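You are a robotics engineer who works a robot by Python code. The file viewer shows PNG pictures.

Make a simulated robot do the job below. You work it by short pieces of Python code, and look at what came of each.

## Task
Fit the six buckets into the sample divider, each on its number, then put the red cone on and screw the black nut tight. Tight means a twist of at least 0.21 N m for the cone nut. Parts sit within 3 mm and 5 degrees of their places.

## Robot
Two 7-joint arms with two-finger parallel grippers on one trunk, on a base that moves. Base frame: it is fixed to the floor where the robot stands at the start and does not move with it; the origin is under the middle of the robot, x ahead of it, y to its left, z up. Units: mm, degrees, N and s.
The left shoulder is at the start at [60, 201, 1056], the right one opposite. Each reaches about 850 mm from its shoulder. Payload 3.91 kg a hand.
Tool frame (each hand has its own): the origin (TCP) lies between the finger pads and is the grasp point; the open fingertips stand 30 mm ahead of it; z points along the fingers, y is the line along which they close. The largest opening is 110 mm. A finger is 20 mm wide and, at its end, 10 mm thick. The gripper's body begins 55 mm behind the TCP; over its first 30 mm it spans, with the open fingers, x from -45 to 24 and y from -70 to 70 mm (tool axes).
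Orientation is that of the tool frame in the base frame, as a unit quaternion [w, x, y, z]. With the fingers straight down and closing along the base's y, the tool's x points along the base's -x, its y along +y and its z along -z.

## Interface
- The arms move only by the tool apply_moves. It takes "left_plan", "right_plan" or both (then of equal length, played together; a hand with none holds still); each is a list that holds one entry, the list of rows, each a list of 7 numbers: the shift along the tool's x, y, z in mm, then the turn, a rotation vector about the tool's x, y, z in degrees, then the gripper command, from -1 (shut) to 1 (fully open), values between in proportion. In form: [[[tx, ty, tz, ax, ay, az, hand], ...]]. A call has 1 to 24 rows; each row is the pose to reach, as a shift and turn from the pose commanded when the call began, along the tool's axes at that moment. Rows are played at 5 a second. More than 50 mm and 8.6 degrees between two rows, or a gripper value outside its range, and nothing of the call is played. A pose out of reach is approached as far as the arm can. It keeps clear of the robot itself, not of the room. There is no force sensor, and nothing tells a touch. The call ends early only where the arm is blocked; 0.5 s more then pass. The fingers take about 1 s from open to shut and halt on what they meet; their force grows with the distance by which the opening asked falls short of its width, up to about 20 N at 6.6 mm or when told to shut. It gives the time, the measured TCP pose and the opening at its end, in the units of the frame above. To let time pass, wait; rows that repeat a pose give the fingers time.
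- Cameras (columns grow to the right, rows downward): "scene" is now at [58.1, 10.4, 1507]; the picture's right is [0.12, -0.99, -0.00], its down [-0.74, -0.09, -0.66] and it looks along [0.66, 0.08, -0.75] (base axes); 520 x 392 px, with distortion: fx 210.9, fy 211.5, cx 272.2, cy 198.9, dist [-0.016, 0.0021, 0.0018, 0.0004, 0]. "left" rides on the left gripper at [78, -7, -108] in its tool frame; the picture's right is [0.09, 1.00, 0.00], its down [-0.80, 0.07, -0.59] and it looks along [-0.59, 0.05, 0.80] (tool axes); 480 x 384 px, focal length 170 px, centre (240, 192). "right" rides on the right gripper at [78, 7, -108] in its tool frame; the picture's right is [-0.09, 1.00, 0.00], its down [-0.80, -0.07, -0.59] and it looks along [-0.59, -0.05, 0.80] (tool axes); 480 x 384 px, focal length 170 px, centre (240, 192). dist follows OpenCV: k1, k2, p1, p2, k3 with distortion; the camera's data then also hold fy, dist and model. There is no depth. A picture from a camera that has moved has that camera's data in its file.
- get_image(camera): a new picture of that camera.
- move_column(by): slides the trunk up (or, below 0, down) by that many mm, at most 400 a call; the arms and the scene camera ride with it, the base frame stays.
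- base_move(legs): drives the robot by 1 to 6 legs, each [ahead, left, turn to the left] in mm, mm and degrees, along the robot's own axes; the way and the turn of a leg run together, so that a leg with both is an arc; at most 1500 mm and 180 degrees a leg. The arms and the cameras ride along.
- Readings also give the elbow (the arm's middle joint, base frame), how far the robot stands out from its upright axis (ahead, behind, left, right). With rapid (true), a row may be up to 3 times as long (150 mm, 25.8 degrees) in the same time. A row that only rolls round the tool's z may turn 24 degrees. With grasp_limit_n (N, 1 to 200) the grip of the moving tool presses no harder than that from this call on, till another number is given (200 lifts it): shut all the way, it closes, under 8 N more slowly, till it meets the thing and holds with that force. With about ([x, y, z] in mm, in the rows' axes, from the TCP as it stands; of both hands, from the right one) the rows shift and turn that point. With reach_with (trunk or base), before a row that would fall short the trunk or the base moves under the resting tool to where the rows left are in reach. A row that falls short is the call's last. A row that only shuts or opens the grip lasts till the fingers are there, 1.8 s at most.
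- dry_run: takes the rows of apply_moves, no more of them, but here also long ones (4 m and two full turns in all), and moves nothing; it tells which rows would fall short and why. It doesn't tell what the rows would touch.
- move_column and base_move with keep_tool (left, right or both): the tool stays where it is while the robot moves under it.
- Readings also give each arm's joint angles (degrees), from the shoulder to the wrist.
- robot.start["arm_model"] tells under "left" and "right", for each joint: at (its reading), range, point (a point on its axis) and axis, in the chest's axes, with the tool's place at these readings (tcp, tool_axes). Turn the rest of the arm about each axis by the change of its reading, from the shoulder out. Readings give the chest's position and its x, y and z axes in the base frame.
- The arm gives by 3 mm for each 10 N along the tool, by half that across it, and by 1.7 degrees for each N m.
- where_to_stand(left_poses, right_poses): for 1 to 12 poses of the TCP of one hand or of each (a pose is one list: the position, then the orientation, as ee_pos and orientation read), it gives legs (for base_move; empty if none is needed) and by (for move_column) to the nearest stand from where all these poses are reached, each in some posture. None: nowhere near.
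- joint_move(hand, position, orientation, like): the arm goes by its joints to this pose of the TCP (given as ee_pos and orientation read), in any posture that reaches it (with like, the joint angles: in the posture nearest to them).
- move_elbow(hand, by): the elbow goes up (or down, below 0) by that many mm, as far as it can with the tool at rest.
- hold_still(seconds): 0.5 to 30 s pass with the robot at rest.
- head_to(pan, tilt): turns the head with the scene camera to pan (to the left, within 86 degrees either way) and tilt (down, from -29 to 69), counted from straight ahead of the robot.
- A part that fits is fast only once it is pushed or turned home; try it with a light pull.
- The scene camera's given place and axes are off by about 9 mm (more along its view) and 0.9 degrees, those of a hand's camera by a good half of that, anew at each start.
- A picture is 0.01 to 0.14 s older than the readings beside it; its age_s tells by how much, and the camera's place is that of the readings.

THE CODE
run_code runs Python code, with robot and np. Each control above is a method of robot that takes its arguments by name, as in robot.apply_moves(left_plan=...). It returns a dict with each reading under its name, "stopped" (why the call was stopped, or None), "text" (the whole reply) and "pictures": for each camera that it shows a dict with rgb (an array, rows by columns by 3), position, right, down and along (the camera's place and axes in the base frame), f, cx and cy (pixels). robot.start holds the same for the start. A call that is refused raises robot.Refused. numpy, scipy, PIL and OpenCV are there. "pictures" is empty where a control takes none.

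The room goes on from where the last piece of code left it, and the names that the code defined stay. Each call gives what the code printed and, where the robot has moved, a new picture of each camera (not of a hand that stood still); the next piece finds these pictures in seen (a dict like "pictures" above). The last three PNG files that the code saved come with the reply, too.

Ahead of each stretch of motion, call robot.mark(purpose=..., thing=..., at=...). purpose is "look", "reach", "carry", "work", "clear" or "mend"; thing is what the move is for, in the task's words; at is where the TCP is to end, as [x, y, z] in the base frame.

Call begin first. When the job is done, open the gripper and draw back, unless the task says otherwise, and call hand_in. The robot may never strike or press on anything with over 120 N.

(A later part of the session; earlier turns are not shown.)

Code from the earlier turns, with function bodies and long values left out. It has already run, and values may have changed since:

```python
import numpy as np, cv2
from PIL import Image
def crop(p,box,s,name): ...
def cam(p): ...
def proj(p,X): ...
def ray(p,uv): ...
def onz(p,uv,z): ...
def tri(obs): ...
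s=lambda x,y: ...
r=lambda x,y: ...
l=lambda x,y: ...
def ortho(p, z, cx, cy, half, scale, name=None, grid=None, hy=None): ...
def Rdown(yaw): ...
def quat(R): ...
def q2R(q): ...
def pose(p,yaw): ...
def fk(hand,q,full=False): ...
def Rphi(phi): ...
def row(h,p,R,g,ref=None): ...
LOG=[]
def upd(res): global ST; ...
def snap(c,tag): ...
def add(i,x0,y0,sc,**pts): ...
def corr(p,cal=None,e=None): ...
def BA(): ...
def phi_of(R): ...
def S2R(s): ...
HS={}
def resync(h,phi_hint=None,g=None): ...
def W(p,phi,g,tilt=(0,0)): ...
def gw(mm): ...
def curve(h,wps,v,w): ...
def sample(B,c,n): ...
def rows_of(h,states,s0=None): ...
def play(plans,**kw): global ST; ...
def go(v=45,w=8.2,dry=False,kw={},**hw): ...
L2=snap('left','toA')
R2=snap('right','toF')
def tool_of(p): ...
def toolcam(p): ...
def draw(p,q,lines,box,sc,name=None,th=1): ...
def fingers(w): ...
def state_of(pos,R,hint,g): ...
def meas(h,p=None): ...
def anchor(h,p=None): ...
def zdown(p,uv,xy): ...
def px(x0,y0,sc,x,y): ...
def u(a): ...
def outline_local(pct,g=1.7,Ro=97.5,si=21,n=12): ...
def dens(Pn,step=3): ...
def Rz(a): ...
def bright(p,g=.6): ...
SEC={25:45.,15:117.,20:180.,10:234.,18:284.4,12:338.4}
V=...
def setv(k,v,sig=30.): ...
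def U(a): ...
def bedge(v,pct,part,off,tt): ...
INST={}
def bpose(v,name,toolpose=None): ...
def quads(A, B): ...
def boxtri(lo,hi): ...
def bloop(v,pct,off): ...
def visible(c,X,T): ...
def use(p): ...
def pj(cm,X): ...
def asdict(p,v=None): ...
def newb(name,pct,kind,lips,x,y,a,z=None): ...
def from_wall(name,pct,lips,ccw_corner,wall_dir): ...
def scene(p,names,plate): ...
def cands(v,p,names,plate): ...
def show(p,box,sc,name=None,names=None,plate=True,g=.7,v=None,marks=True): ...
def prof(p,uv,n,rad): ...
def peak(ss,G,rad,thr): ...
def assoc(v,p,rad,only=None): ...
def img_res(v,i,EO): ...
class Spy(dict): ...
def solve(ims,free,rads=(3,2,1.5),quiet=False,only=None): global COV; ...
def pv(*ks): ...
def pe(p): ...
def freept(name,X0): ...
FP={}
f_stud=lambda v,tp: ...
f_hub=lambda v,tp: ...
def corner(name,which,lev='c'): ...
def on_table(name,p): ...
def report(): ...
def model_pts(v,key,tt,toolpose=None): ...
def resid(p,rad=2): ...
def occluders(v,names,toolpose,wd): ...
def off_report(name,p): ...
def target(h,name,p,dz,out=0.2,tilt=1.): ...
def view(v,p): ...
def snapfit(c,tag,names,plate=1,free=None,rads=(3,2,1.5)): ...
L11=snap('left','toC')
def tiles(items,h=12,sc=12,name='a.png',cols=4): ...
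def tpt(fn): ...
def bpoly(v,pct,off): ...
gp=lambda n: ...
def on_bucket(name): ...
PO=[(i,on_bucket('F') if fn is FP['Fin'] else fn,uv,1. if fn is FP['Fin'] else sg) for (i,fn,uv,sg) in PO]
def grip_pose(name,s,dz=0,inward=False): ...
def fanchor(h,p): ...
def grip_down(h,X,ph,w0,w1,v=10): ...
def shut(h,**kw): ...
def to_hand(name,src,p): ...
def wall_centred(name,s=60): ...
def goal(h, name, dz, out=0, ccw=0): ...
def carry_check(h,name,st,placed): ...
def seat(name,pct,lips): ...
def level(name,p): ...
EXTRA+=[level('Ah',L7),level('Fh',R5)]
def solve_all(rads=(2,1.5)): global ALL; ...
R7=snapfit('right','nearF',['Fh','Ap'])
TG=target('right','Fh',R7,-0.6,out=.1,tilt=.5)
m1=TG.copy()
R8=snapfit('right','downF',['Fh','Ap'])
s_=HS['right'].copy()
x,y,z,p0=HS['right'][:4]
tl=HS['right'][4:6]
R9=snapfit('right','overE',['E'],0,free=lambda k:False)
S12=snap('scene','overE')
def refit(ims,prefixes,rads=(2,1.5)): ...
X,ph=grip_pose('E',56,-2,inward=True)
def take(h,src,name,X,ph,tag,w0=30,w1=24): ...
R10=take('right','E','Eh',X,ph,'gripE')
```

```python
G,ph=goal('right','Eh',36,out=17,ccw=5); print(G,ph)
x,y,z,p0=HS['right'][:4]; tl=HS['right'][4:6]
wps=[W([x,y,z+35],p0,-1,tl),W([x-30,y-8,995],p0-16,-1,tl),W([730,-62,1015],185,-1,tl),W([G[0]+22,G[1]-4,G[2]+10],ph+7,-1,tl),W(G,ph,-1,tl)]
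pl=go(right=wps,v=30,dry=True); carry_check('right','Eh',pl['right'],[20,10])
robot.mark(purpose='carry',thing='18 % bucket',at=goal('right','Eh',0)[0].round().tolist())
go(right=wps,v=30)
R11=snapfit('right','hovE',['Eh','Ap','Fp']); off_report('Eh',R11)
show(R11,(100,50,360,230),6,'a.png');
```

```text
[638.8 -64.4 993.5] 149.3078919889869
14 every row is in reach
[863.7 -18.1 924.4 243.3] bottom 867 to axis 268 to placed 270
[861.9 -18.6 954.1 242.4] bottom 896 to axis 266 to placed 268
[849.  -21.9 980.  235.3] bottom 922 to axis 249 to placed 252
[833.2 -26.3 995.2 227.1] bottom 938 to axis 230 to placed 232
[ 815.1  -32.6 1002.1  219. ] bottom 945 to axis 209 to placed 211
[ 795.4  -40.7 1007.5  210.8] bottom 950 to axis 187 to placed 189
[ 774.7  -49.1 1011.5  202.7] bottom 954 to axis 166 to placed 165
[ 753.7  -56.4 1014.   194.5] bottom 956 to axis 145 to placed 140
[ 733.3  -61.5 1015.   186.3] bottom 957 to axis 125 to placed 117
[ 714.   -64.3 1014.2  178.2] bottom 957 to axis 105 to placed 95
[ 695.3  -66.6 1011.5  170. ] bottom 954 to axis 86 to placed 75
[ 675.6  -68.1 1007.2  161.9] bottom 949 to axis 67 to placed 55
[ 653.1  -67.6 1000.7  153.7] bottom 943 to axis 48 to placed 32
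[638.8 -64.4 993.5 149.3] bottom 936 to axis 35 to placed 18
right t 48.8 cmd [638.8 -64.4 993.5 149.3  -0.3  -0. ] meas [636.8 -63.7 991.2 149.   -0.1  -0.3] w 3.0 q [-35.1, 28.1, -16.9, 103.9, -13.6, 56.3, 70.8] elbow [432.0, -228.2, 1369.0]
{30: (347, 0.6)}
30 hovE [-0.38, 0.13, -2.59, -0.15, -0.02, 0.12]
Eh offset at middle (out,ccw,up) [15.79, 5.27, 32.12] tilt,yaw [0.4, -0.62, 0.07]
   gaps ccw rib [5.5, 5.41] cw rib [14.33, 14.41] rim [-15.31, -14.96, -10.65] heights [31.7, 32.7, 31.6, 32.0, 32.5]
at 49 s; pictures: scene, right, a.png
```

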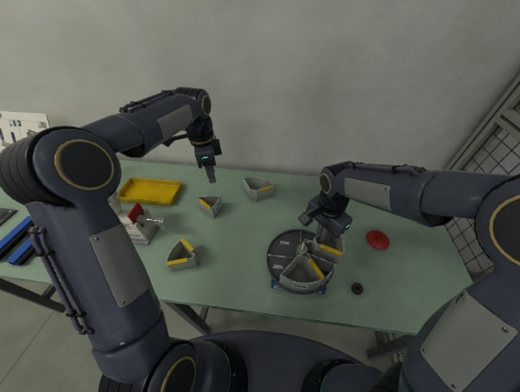

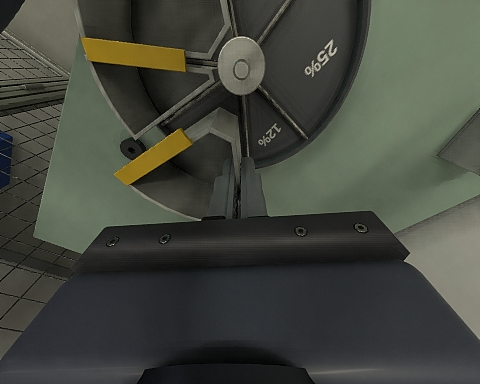

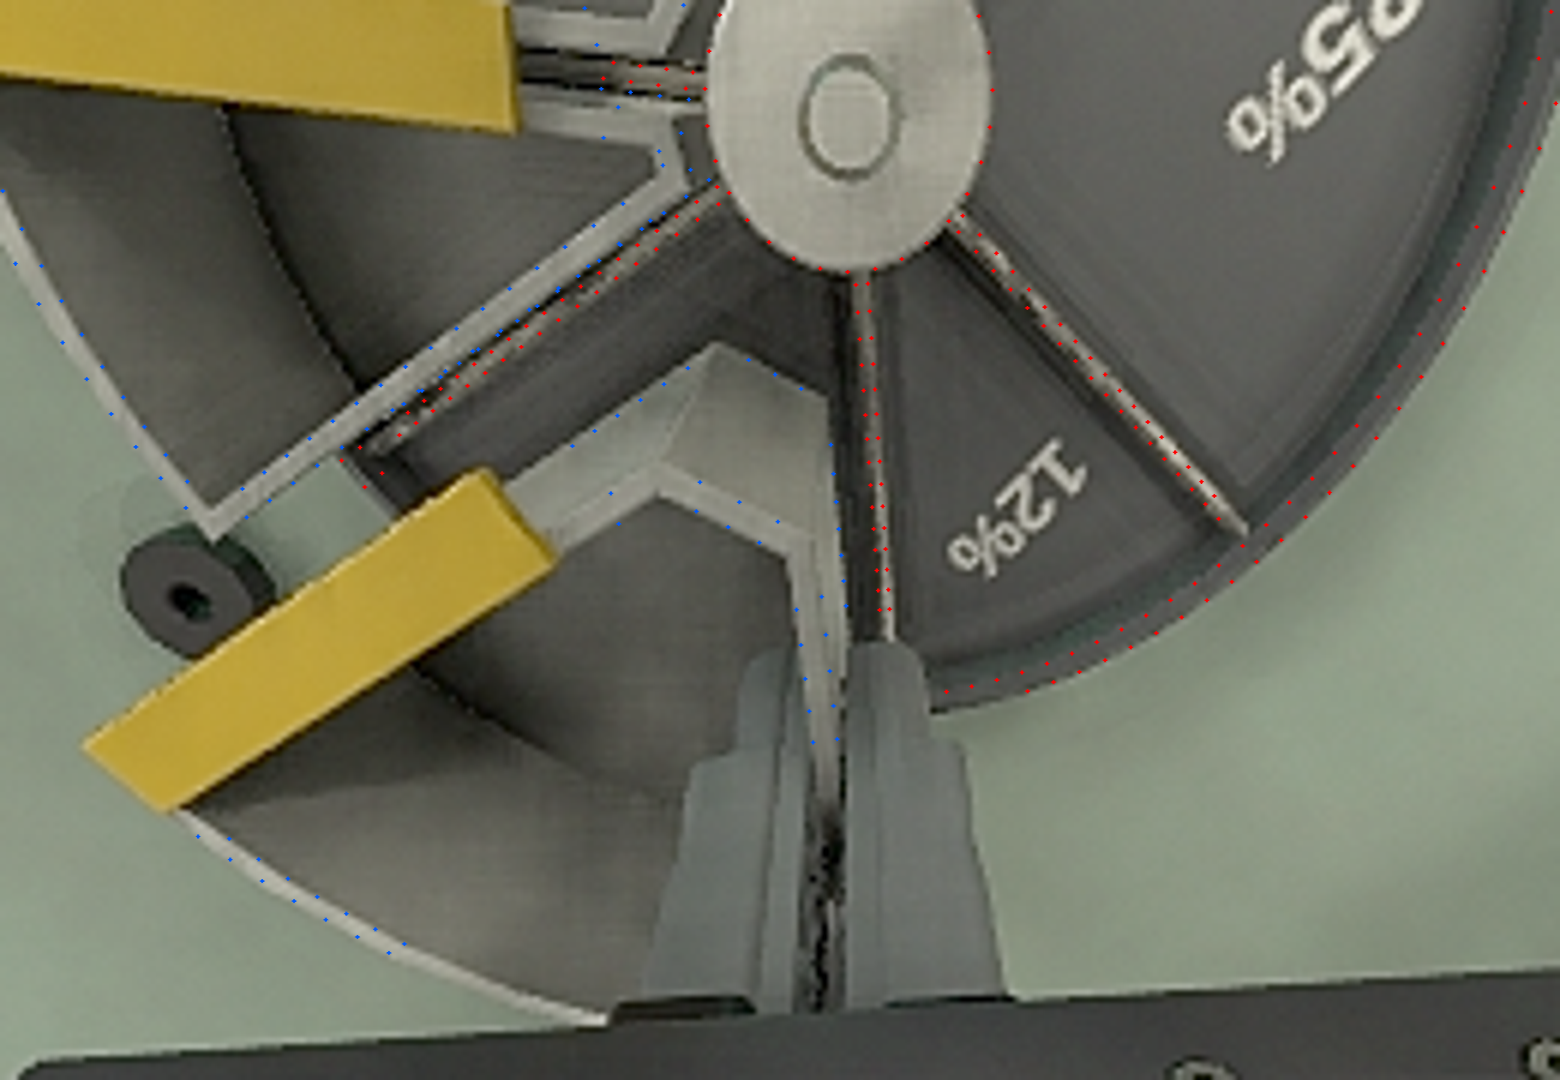

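```python
scene(R7,['Fh','Ap'],1)
refit([R11],['Ap','Fp'],rads=(3,2))
PO.append((R11['i'],f_stud,px(100,50,6,851,118),.4)); PO.append((R11['i'],FP['nut'],px(100,50,6,187,599),.6))
solve_all(); pv('Ehx','Ehy','Ehz','Eha','Ehrx','Ehry'); pe(R10);pe(R11)
off_report('Eh',R11);off_report('Ap',R11);off_report('Fp',R11)
show(R11,(70,0,380,230),5,'a.png')
a=np.array(Image.fromarray(bright(R10)['rgb']).crop((110,100,260,225)).resize((750,625),Image.BICUBIC)); b=np.array(Image.fromarray(bright(R11)['rgb']).crop((110,100,260,225)).resize((750,625),Image.BICUBIC))
Image.fromarray(np.dstack([a[...,0],b[...,0],b[...,0]])).save('b.png')
```

```text
{30: (354, 0.42)}
{0: (18, 0.36), 1: (12, 0.43), 2: (12, 0.49), 3: (672, 0.23), 4: (502, 0.14), 5: (556, 0.14), 6: (297, 0.16), 7: (137, 0.18), 9: (178, 0.19), 11: (8, 0.58), 12: (257, 0.22), 13: (182, 0.26), 14: (97, 0.44), 15: (221, 0.19), 17: (224, 0.24), 18: (208, 0.24), 19: (89, 0.35), 20: (120, 0.16), 22: (52, 0.29), 23: (40, 0.29), 24: (129, 0.24), 25: (183, 0.26), 26: (165, 0.25), 27: (80, 0.31), 29: (49, 0.35), 30: (368, 0.34)}
cx=580.34±0.20 cy=-19.35±0.20 a0=12.69±0.07 zf=899.87±0.74 hr=7.83±0.28 wr=1.18±0.06 Ri=98.63±0.14 Rp=103.39±0.14 zt=909.81±0.71 zb=893.26±0.72 rh=14.85±0.09 zh=964.28±0.85 zs=1003.07±1.61
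g=2.39±0.09 t=2.87±0.04 Ro=97.80±0.19 ci=17.41 H=60.43±0.43 ztab=849.40±0.72
scene0=-0.54±1.63 scene1=-5.02±1.72 scene2=8.99±1.15 scene3=0.51±0.14 scene4=0.48±0.14 scene5=-0.75±0.12
left0=-3.61±0.17 left1=4.80±0.48 left2=9.22±0.64 left3=0.31±0.07 left4=-0.23±0.05 left5=-0.54±0.05
right0=1.57±0.16 right1=2.73±0.48 right2=3.82±0.65 right3=-0.06±0.07 right4=-0.26±0.06 right5=-0.15±0.05
s 70
Ehx=56.84±0.37 Ehy=-3.86±0.32 Ehz=-57.84±0.78 Eha=147.67±0.31 Ehrx=-0.12±0.16 Ehry=0.13±0.17
29 gripE [0.0, -0.0, -0.37, 0.01, -0.01, 0.0]
30 hovE [-0.29, -0.01, -1.36, -0.19, 0.08, -0.05]
Eh offset at middle (out,ccw,up) [15.5, 4.49, 33.07] tilt,yaw [0.31, -0.5, -0.21]
   gaps ccw rib [5.61, 5.9] cw rib [13.43, 13.14] rim [-14.97, -14.75, -10.65] heights [32.8, 33.5, 32.7, 33.0, 33.4]
Ap offset at middle (out,ccw,up) [-0.11, -0.17, -0.59] tilt,yaw [-0.0, -0.03, 0.11]
   gaps ccw rib [1.34, 1.19] cw rib [0.96, 1.11] rim [1.09, 0.94, 0.76] heights [-0.6, -0.6, -0.6, -0.6, -0.6]
Fp offset at middle (out,ccw,up) [0.88, -0.32, -0.04] tilt,yaw [0.03, 0.02, -0.31]
   gaps ccw rib [1.58, 2.01] cw rib [1.39, 0.97] rim [-0.02, -0.05, -0.02] heights [-0.0, -0.0, -0.0, -0.1, -0.1]
at 49 s; pictures: a.png, b.png
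```

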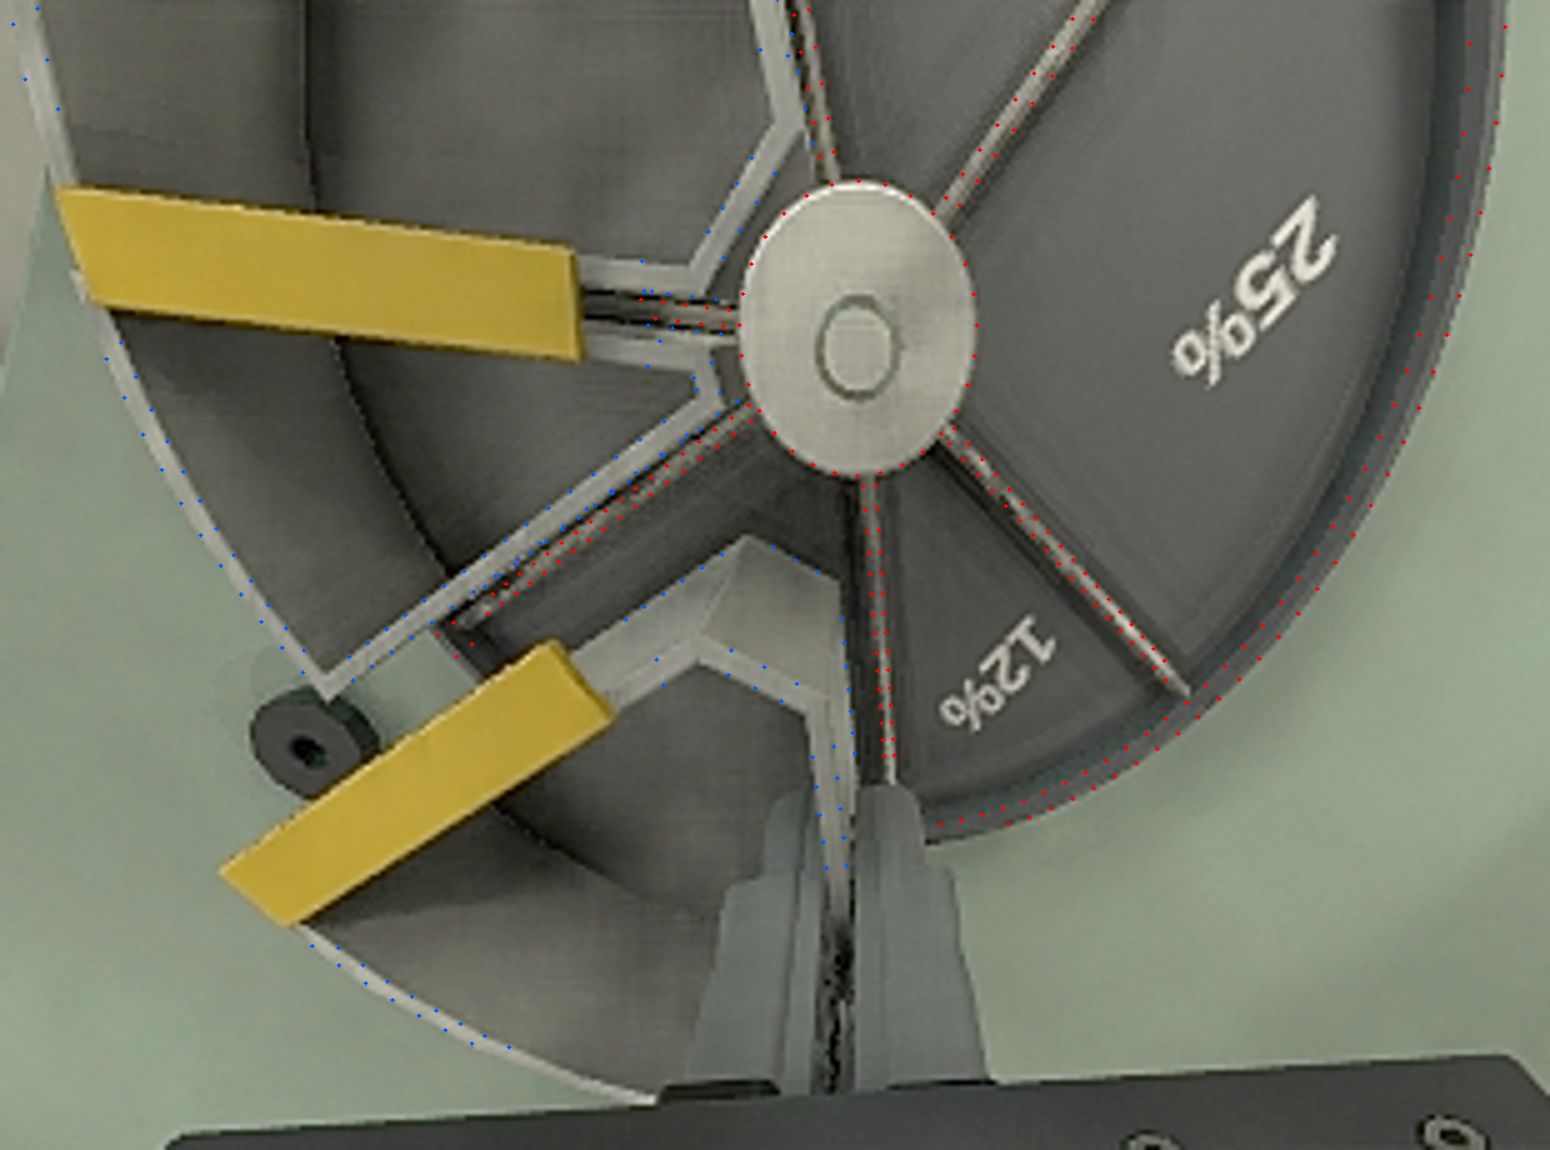

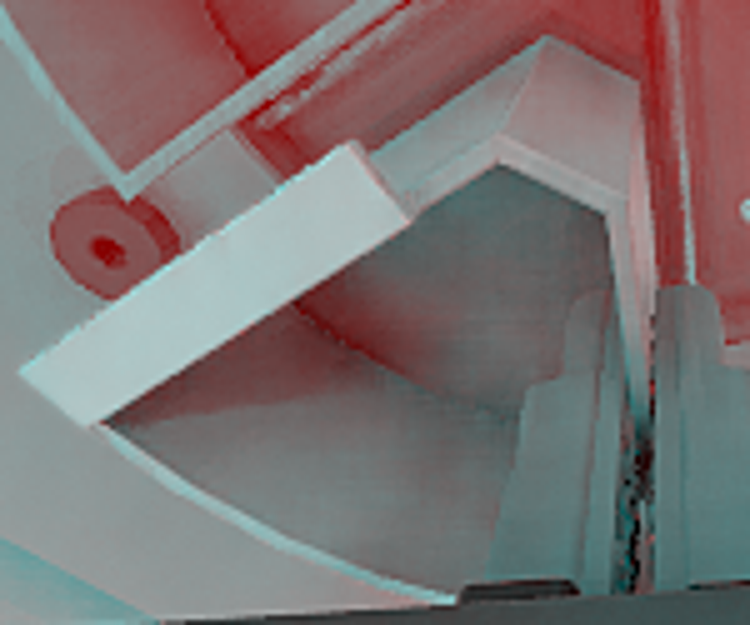

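```python
def near(h,name,p,tag,others,dz=13.5,out=.4):
    TG=target(h,name,p,dz,out=out,tilt=.7)
    mid=(HS[h]+TG)/2; mid[:2]=HS[h][:2]*.45+TG[:2]*.55
    go(**{h:[mid,TG]},v=9)
    q=snapfit(h,tag,[name]+others); off_report(name,q); return q
def down(h,name,p,tag,others,dz=-.6,out=.4,ccw=0):
    TG=target(h,name,p,dz,out=out,tilt=.5); TG[:3]+=ccw*u(V['a0']+SEC[INST[name]['pct']]+90)
    m1=TG.copy(); m1[2]=HS[h][2]-2.5
    go(**{h:[m1,TG]},v=4)
    q=snapfit(h,tag,[name]+others); off_report(name,q); return q
R12=near('right','Eh',R11,'nearE',['Ap','Fp'])
show(R12,(70,0,380,230),5,'a.png');
```

```text
delta [-10.6, 11.26, -19.61, 0.21, 0.21, 0.35, 0.0]
right t 49.8 cmd [628.2 -53.2 973.9 149.5  -0.1   0.3] meas [625.4 -51.3 973.2 149.3   0.1   0.2] w 3.0 q [-35.6, 30.3, -16.3, 105.7, -12.9, 53.1, 72.3] elbow [441.9, -219.5, 1362.5]
{31: (309, 0.38)}
31 nearE [-0.61, 0.42, -1.36, -0.22, 0.09, -0.03]
Eh offset at middle (out,ccw,up) [0.19, -0.44, 13.9] tilt,yaw [-0.19, 0.06, -0.32]
   gaps ccw rib [1.51, 1.95] cw rib [1.11, 0.68] rim [0.73, 0.64, 0.62] heights [13.9, 13.7, 14.0, 14.0, 13.9]
at 50 s; pictures: scene, right, a.png
```

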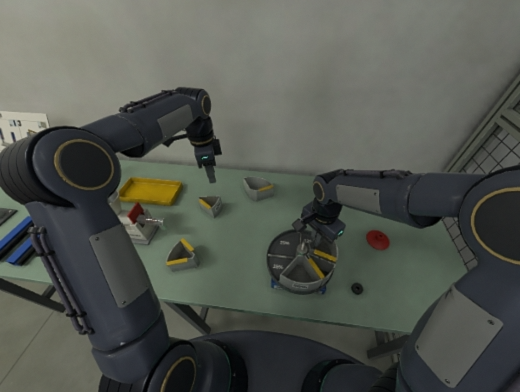

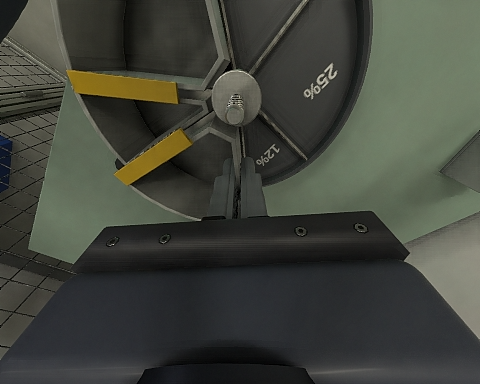

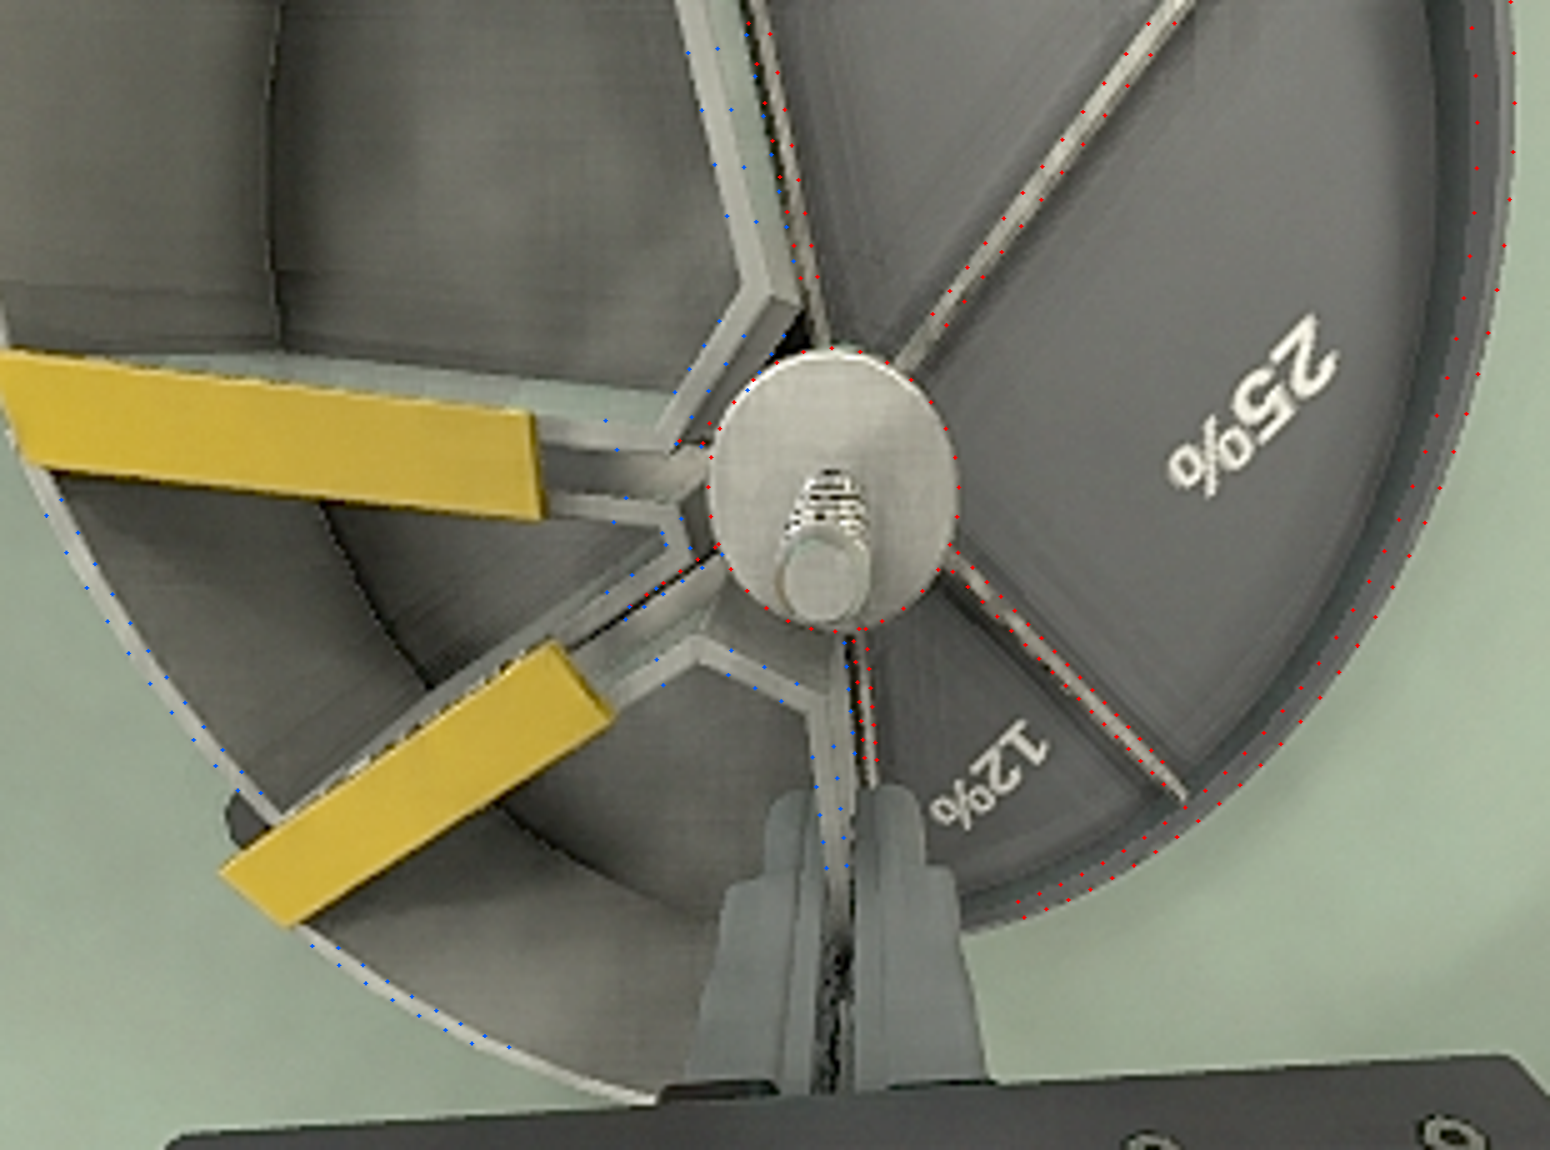

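```python
R13=down('right','Eh',R12,'downE',['Ap','Fp'],out=.3)
show(R13,(70,0,380,230),5,'a.png');
```

```text
delta [0.23, 0.2, -14.46, 0.32, 0.01, -0.1, 0.0]
right t 50.8 cmd [628.4 -53.  959.4 149.8  -0.1   0.2] meas [627.2 -51.7 957.6 149.3   0.1   0.2] w 3.0 q [-34.9, 31.9, -16.4, 106.5, -12.9, 50.5, 72.2] elbow [444.1, -214.2, 1360.4]
{32: (282, 0.48)}
32 downE [0.11, -0.72, -1.33, -0.31, 0.09, -0.07]
Eh offset at middle (out,ccw,up) [0.47, 0.51, -0.79] tilt,yaw [-0.17, 0.03, -0.23]
   gaps ccw rib [0.91, 1.22] cw rib [2.02, 1.7] rim [0.05, 0.37, 0.82] heights [-0.8, -1.0, -0.7, -0.7, -0.8]
at 51 s; pictures: scene, right, a.png
```

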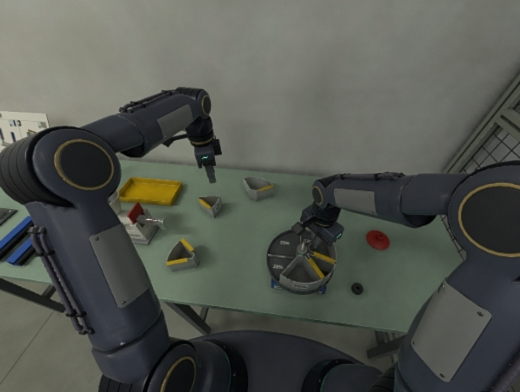

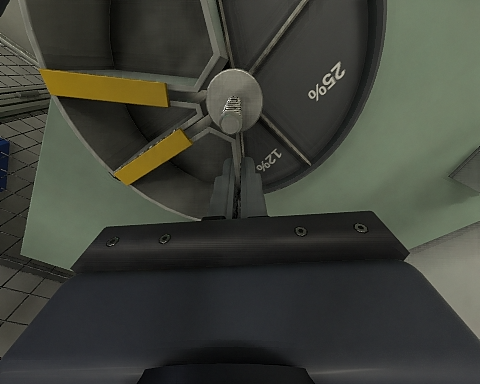

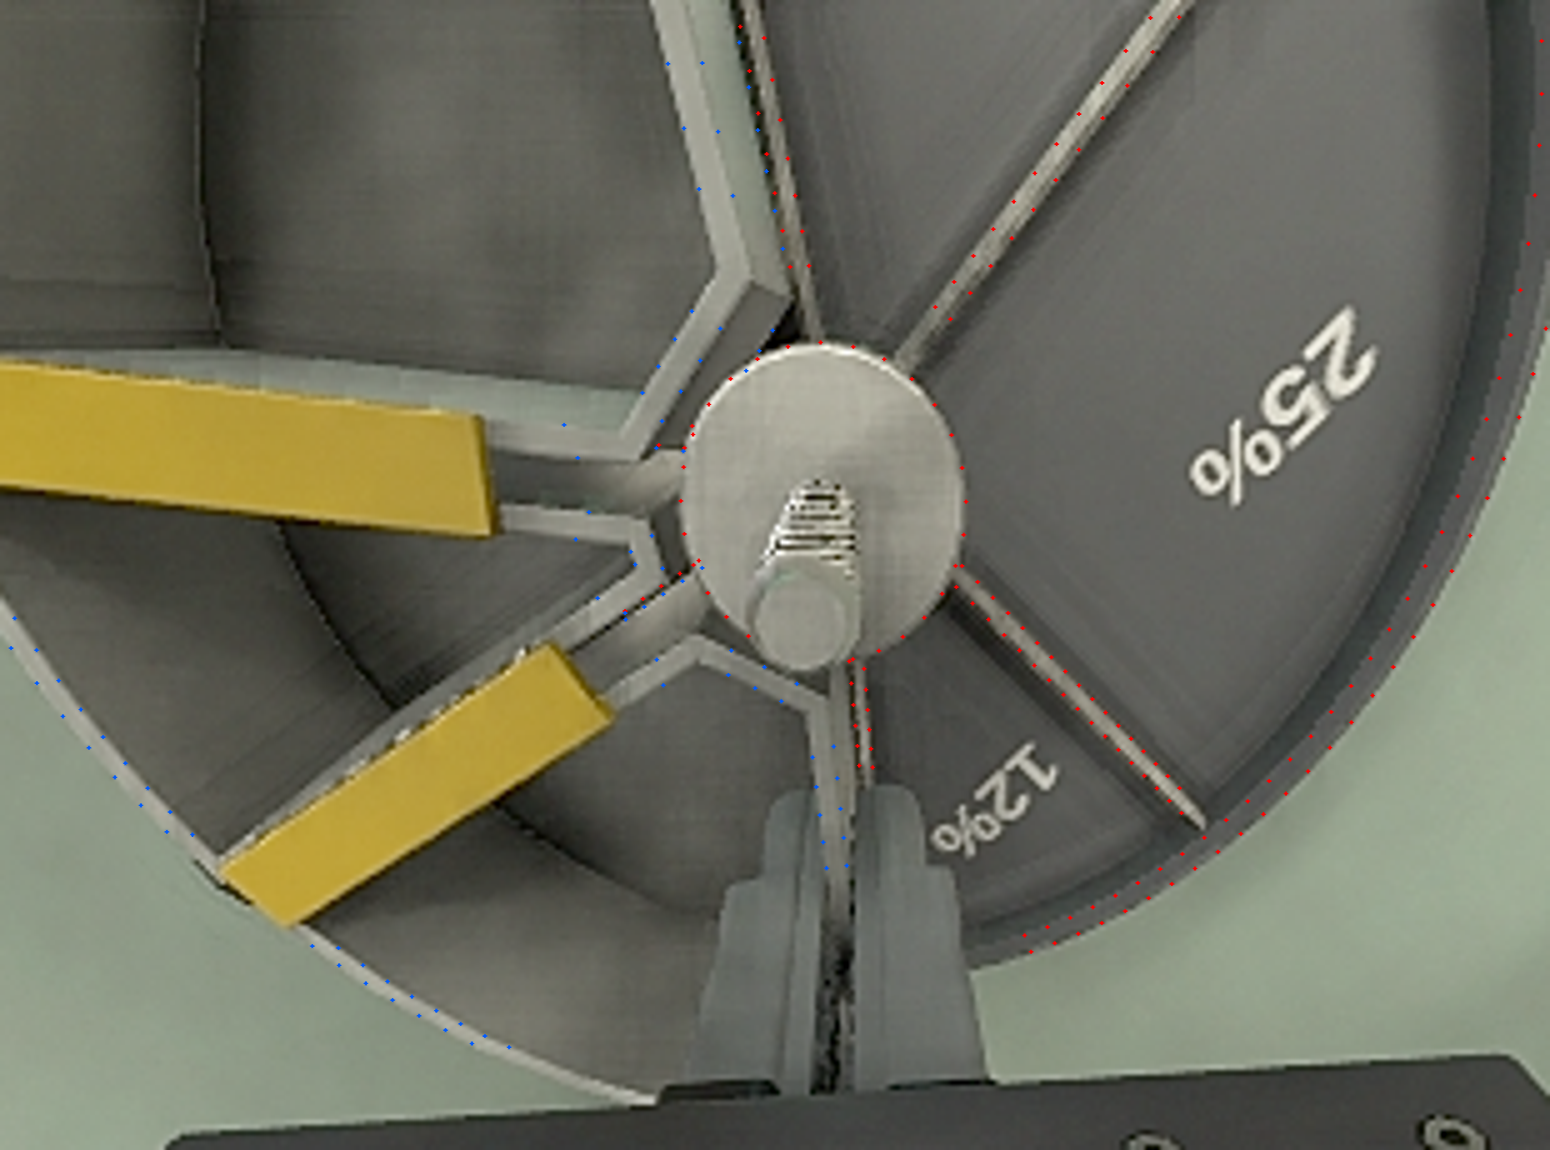

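```python
seat('Ep',18,[-1])
robot.mark(purpose='clear',thing='18 % bucket',at=[628,-53,1020])
s_=HS['right'].copy(); s_[6]=gw(22); play({'right':[s_]})
fanchor('right',R13); fanchor('left',L11)
X,ph=grip_pose('C',66,-1,inward=True); ph%=360; print(X,ph); CO=gp('cone'); print(CO,gp('nut'))
x,y,z,p0=HS['right'][:4]; tl=HS['right'][4:6]
robot.mark(purpose='reach',thing='12 % bucket (left hand), red cone (right hand)',at=X.round().tolist())
go(right=[W([x,y,z+35],p0,gw(22),tl),W([x+8,y-10,z+62],p0+1,gw(22),tl),W([715,-180,1025],160,gw(36),tl),W([CO[0],CO[1],975],168,gw(48),tl)],
   left=[W([X[0]-4,X[1]-8,1020],ph+3,gw(34)),W([X[0],X[1],970],ph,gw(30))],v=30)
L12=snapfit('left','overC',['C'],0); R14=snap('right','overCone'); R14['i']=len(LOG)-1; S13=snap('scene','overC')
show(L12,(130,60,380,230),6,'a.png'); crop(S13,(250,215,350,305),10,'b.png'); crop(R14,(190,90,290,190),10,'c.png')
```

```text
right t 51.6 cmd [628.4 -53.  959.4 149.8  -0.1   0.2] meas [628.  -51.5 957.6 149.7   0.1   0.2] w 21.7 q [-34.9, 32.1, -16.3, 106.5, -13.0, 50.4, 71.8] elbow [448.7, -209.9, 1362.0]
anchor right [-0.02, 1.23, -2.72, -0.65, 0.02, 0.14]
anchor left [0.37, -0.01, 1.2, -0.03, -0.08, -0.29]
[711.7 363.5 908.8] 111.94583557678948
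[ 772.5 -263.3  876.5] [ 566.2 -204.7  864. ]
right t 54.9 cmd [ 772.5 -263.3  975.   168.    -0.1    0.2] meas [ 772.  -263.5  974.6  168.3    0.1   -0. ] w 50.9 q [-3.1, 32.0, -17.8, 83.8, -11.6, 61.5, 17.2] elbow [497.5, -291.9, 1330.0]
left t 54.9 cmd [711.7 363.5 970.  111.9   0.    0. ] meas [711.9 364.3 968.5 112.3  -0.1  -0.3] w 29.8 q [6.2, 43.0, 0.1, 66.0, -21.3, 69.6, -78.8] elbow [421.1, 307.9, 1281.1]
{33: (53, 0.26)}
33 overC [-0.58, 1.05, -0.19, 0.03, 0.01, -0.01]
at 55 s; pictures: scene, right, left, a.png, b.png, c.png
```

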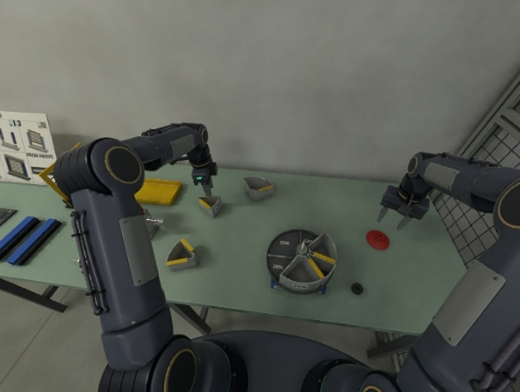

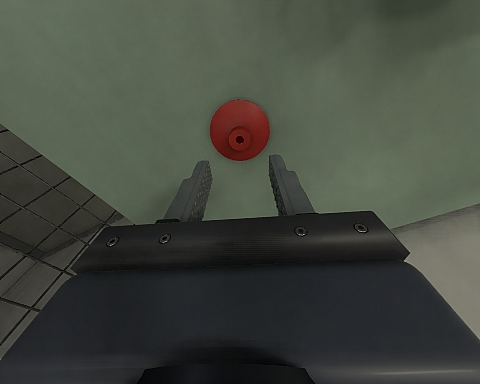

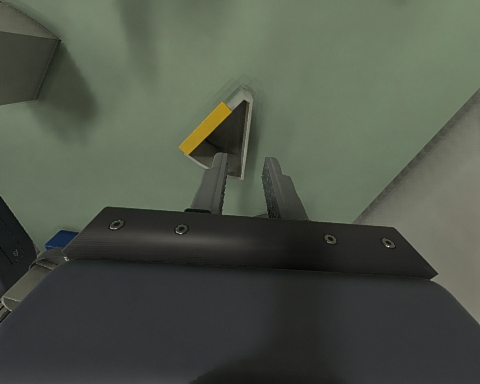

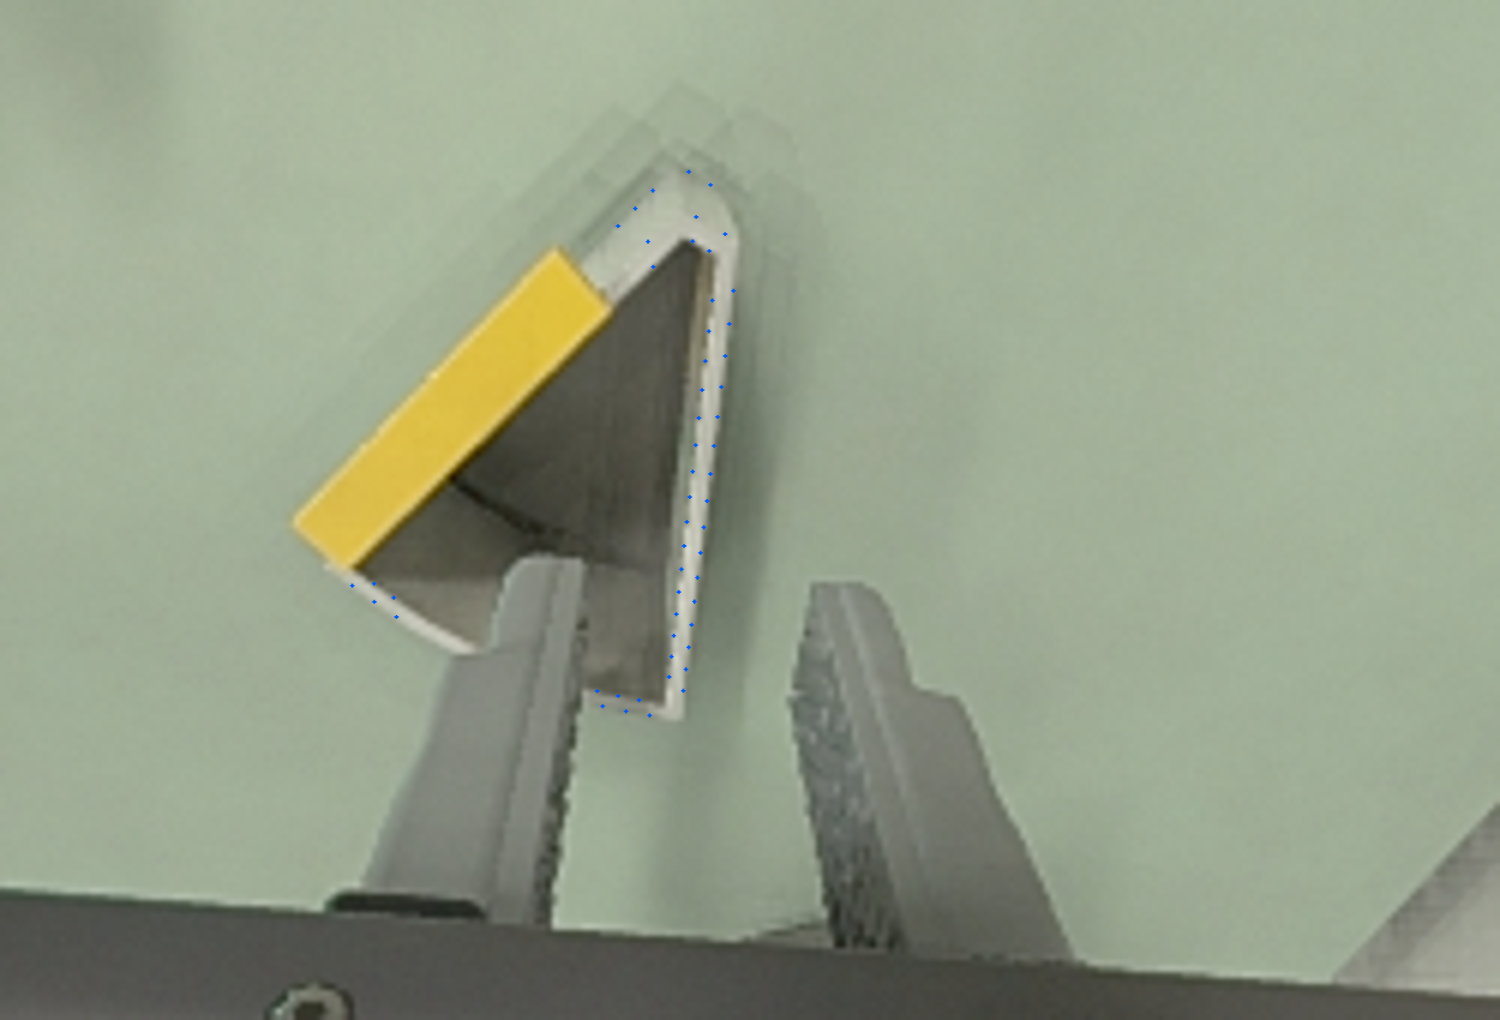

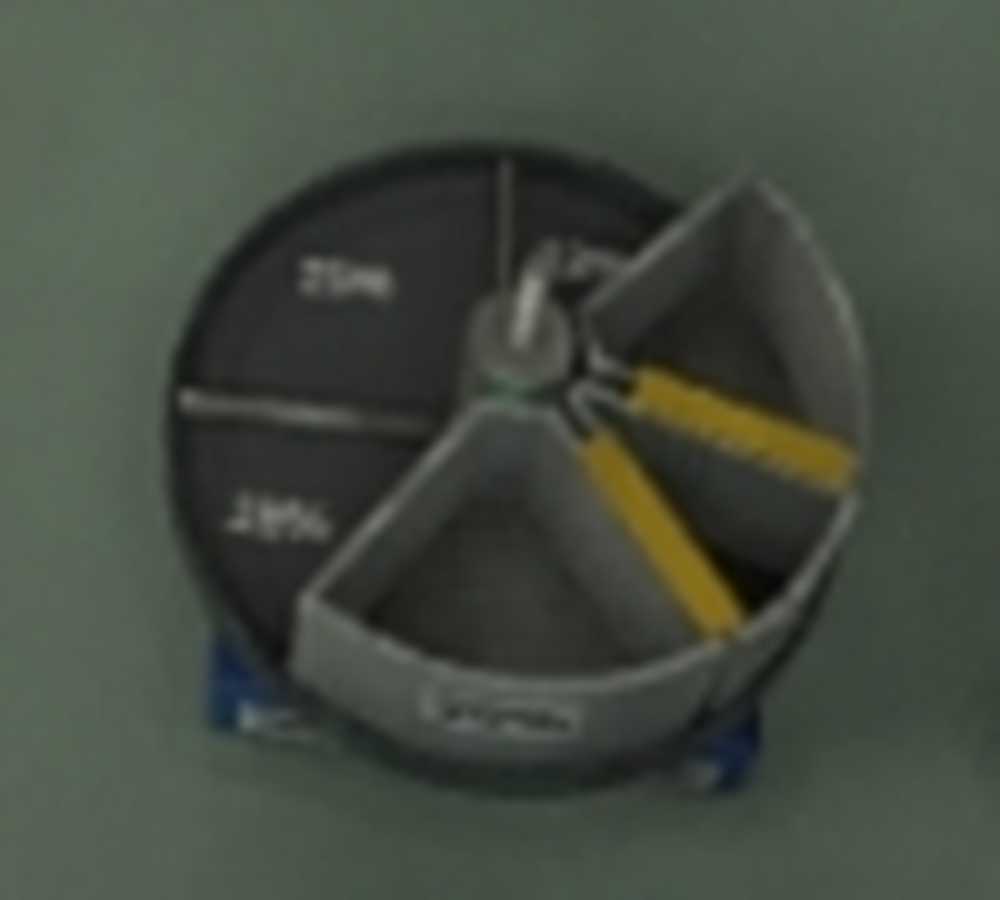

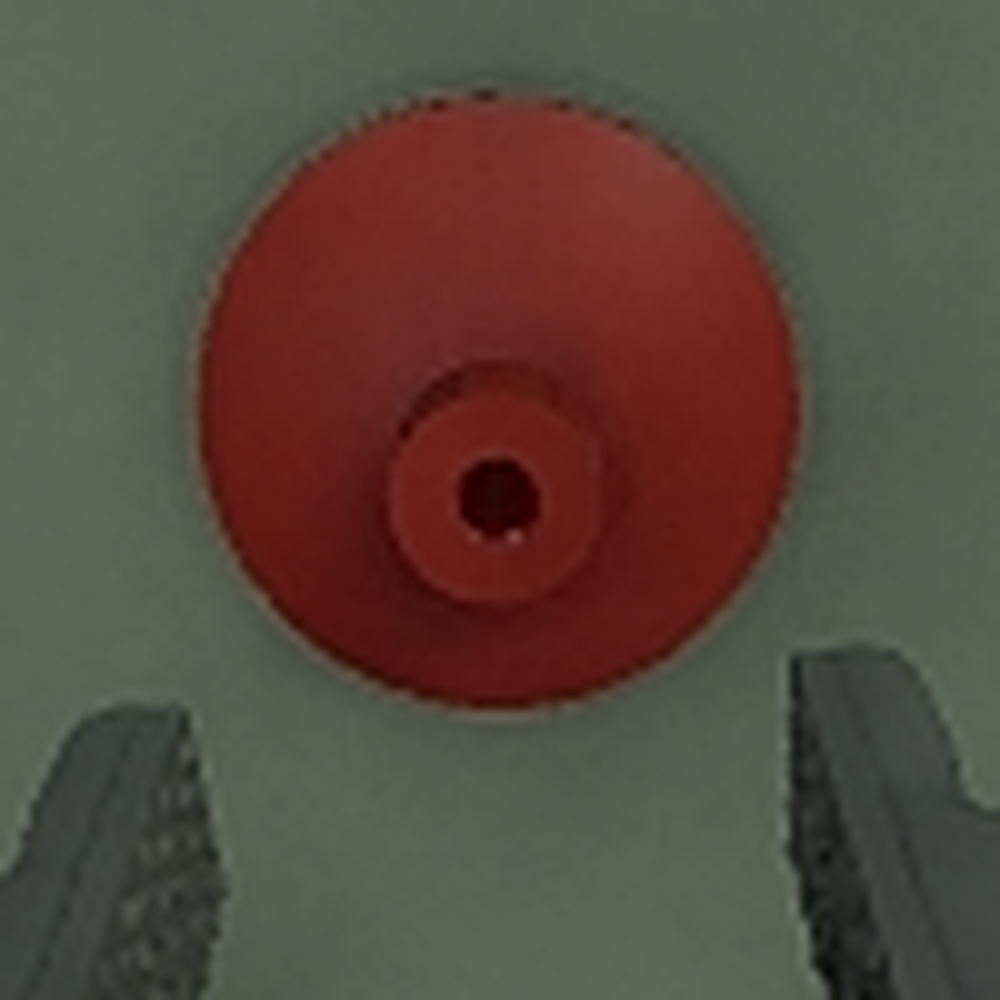

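```python
refit([L2,L11,L12],['C']); pv('Cx','Cy','Ca'); pe(L12)
fanchor('left',L12)
X,ph=grip_pose('C',65,-1,inward=True); ph%=360; print(X,ph)
robot.mark(purpose='reach',thing='12 % bucket',at=X.round().tolist())
L13=take('left','C','Ch',X,ph,'gripC',w0=26,w1=21)
if L13:
    show(L13,(130,60,380,230),6,'a.png')
    G,ph=goal('left','Ch',34,out=15,ccw=7); print(G,ph)
    x,y,z,p0=HS['left'][:4]; tl=HS['left'][4:6]
    wps=[W([x,y,z+35],p0,-1,tl),W([x,y-30,995],p0+12,-1,tl),W([700,170,1015],158,-1,tl),W([G[0]+12,G[1]+25,G[2]+10],ph-7,-1,tl),W(G,ph,-1,tl)]
    pl=go(left=wps,v=32,dry=True); carry_check('left','Ch',pl['left'],[20,10,18])
```

```text
{6: (297, 0.16), 20: (130, 0.16), 33: (53, 0.25)}
Cx=690.56±0.40 Cy=426.02±0.23 Ca=270.36±0.23
33 overC [-0.64, 0.96, -0.18, 0.02, 0.01, -0.01]
anchor left [-0.74, 0.39, -1.53, 0.14, -0.01, -0.33]
[711.3 364.3 908.8] 111.95609424136677
left t 56.7 cmd [711.3 364.3 908.8 112.    0.    0. ] meas [711.7 363.7 909.7 111.6  -0.1  -0.1] w 21.7 q [8.2, 47.7, -0.3, 68.4, -22.1, 62.4, -78.7] elbow [436.2, 311.8, 1260.0]
left t 57.5 cmd [711.3 364.3 908.8 112.    0.    0. ] meas [711.8 363.5 910.  111.6  -0.1  -0.1] w 2.8 q [8.1, 47.7, -0.3, 68.3, -22.1, 62.5, -78.7] elbow [436.2, 311.8, 1260.0]
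{36: (31, 0.19)}
Chx=65.15±0.30 Chy=-3.38±0.29 Chz=-60.23±0.47 Cha=158.57±0.29 Chrx=0.04±0.20 Chry=0.03±0.20
[660.6  -3.9 994.1] 192.5207159969775
15 every row is in reach
[711.3 364.3 926.3 112. ] bottom 866 to axis 361 to placed 357
[711.3 361.8 957.7 113.1] bottom 898 to axis 358 to placed 354
[711.3 346.4 985.3 119.6] bottom 925 to axis 338 to placed 336
[711.1 321.3 999.1 127.7] bottom 939 to axis 309 to placed 309
[ 709.7  290.4 1005.7  135. ] bottom 946 to axis 276 to placed 278
[ 707.7  259.  1010.   141.3] bottom 950 to axis 245 to placed 248
[ 705.3  227.5 1012.9  147.2] bottom 953 to axis 215 to placed 219
[ 702.5  195.9 1014.5  153.1] bottom 954 to axis 187 to placed 189
[ 699.4  164.3 1015.   159.1] bottom 955 to axis 162 to placed 162
[ 695.6  132.8 1014.3  164.8] bottom 954 to axis 140 to placed 135
[ 690.9  101.5 1012.7  170.1] bottom 952 to axis 121 to placed 108
[ 685.1   70.4 1010.2  175.5] bottom 950 to axis 98 to placed 81
[ 677.9   39.7 1006.8  181.4] bottom 947 to axis 69 to placed 55
[ 668.2   10.2 1000.8  188.3] bottom 941 to axis 42 to placed 30
[660.6  -3.9 994.1 192.5] bottom 934 to axis 33 to placed 17
at 58 s; pictures: scene, right, left, a.png
```

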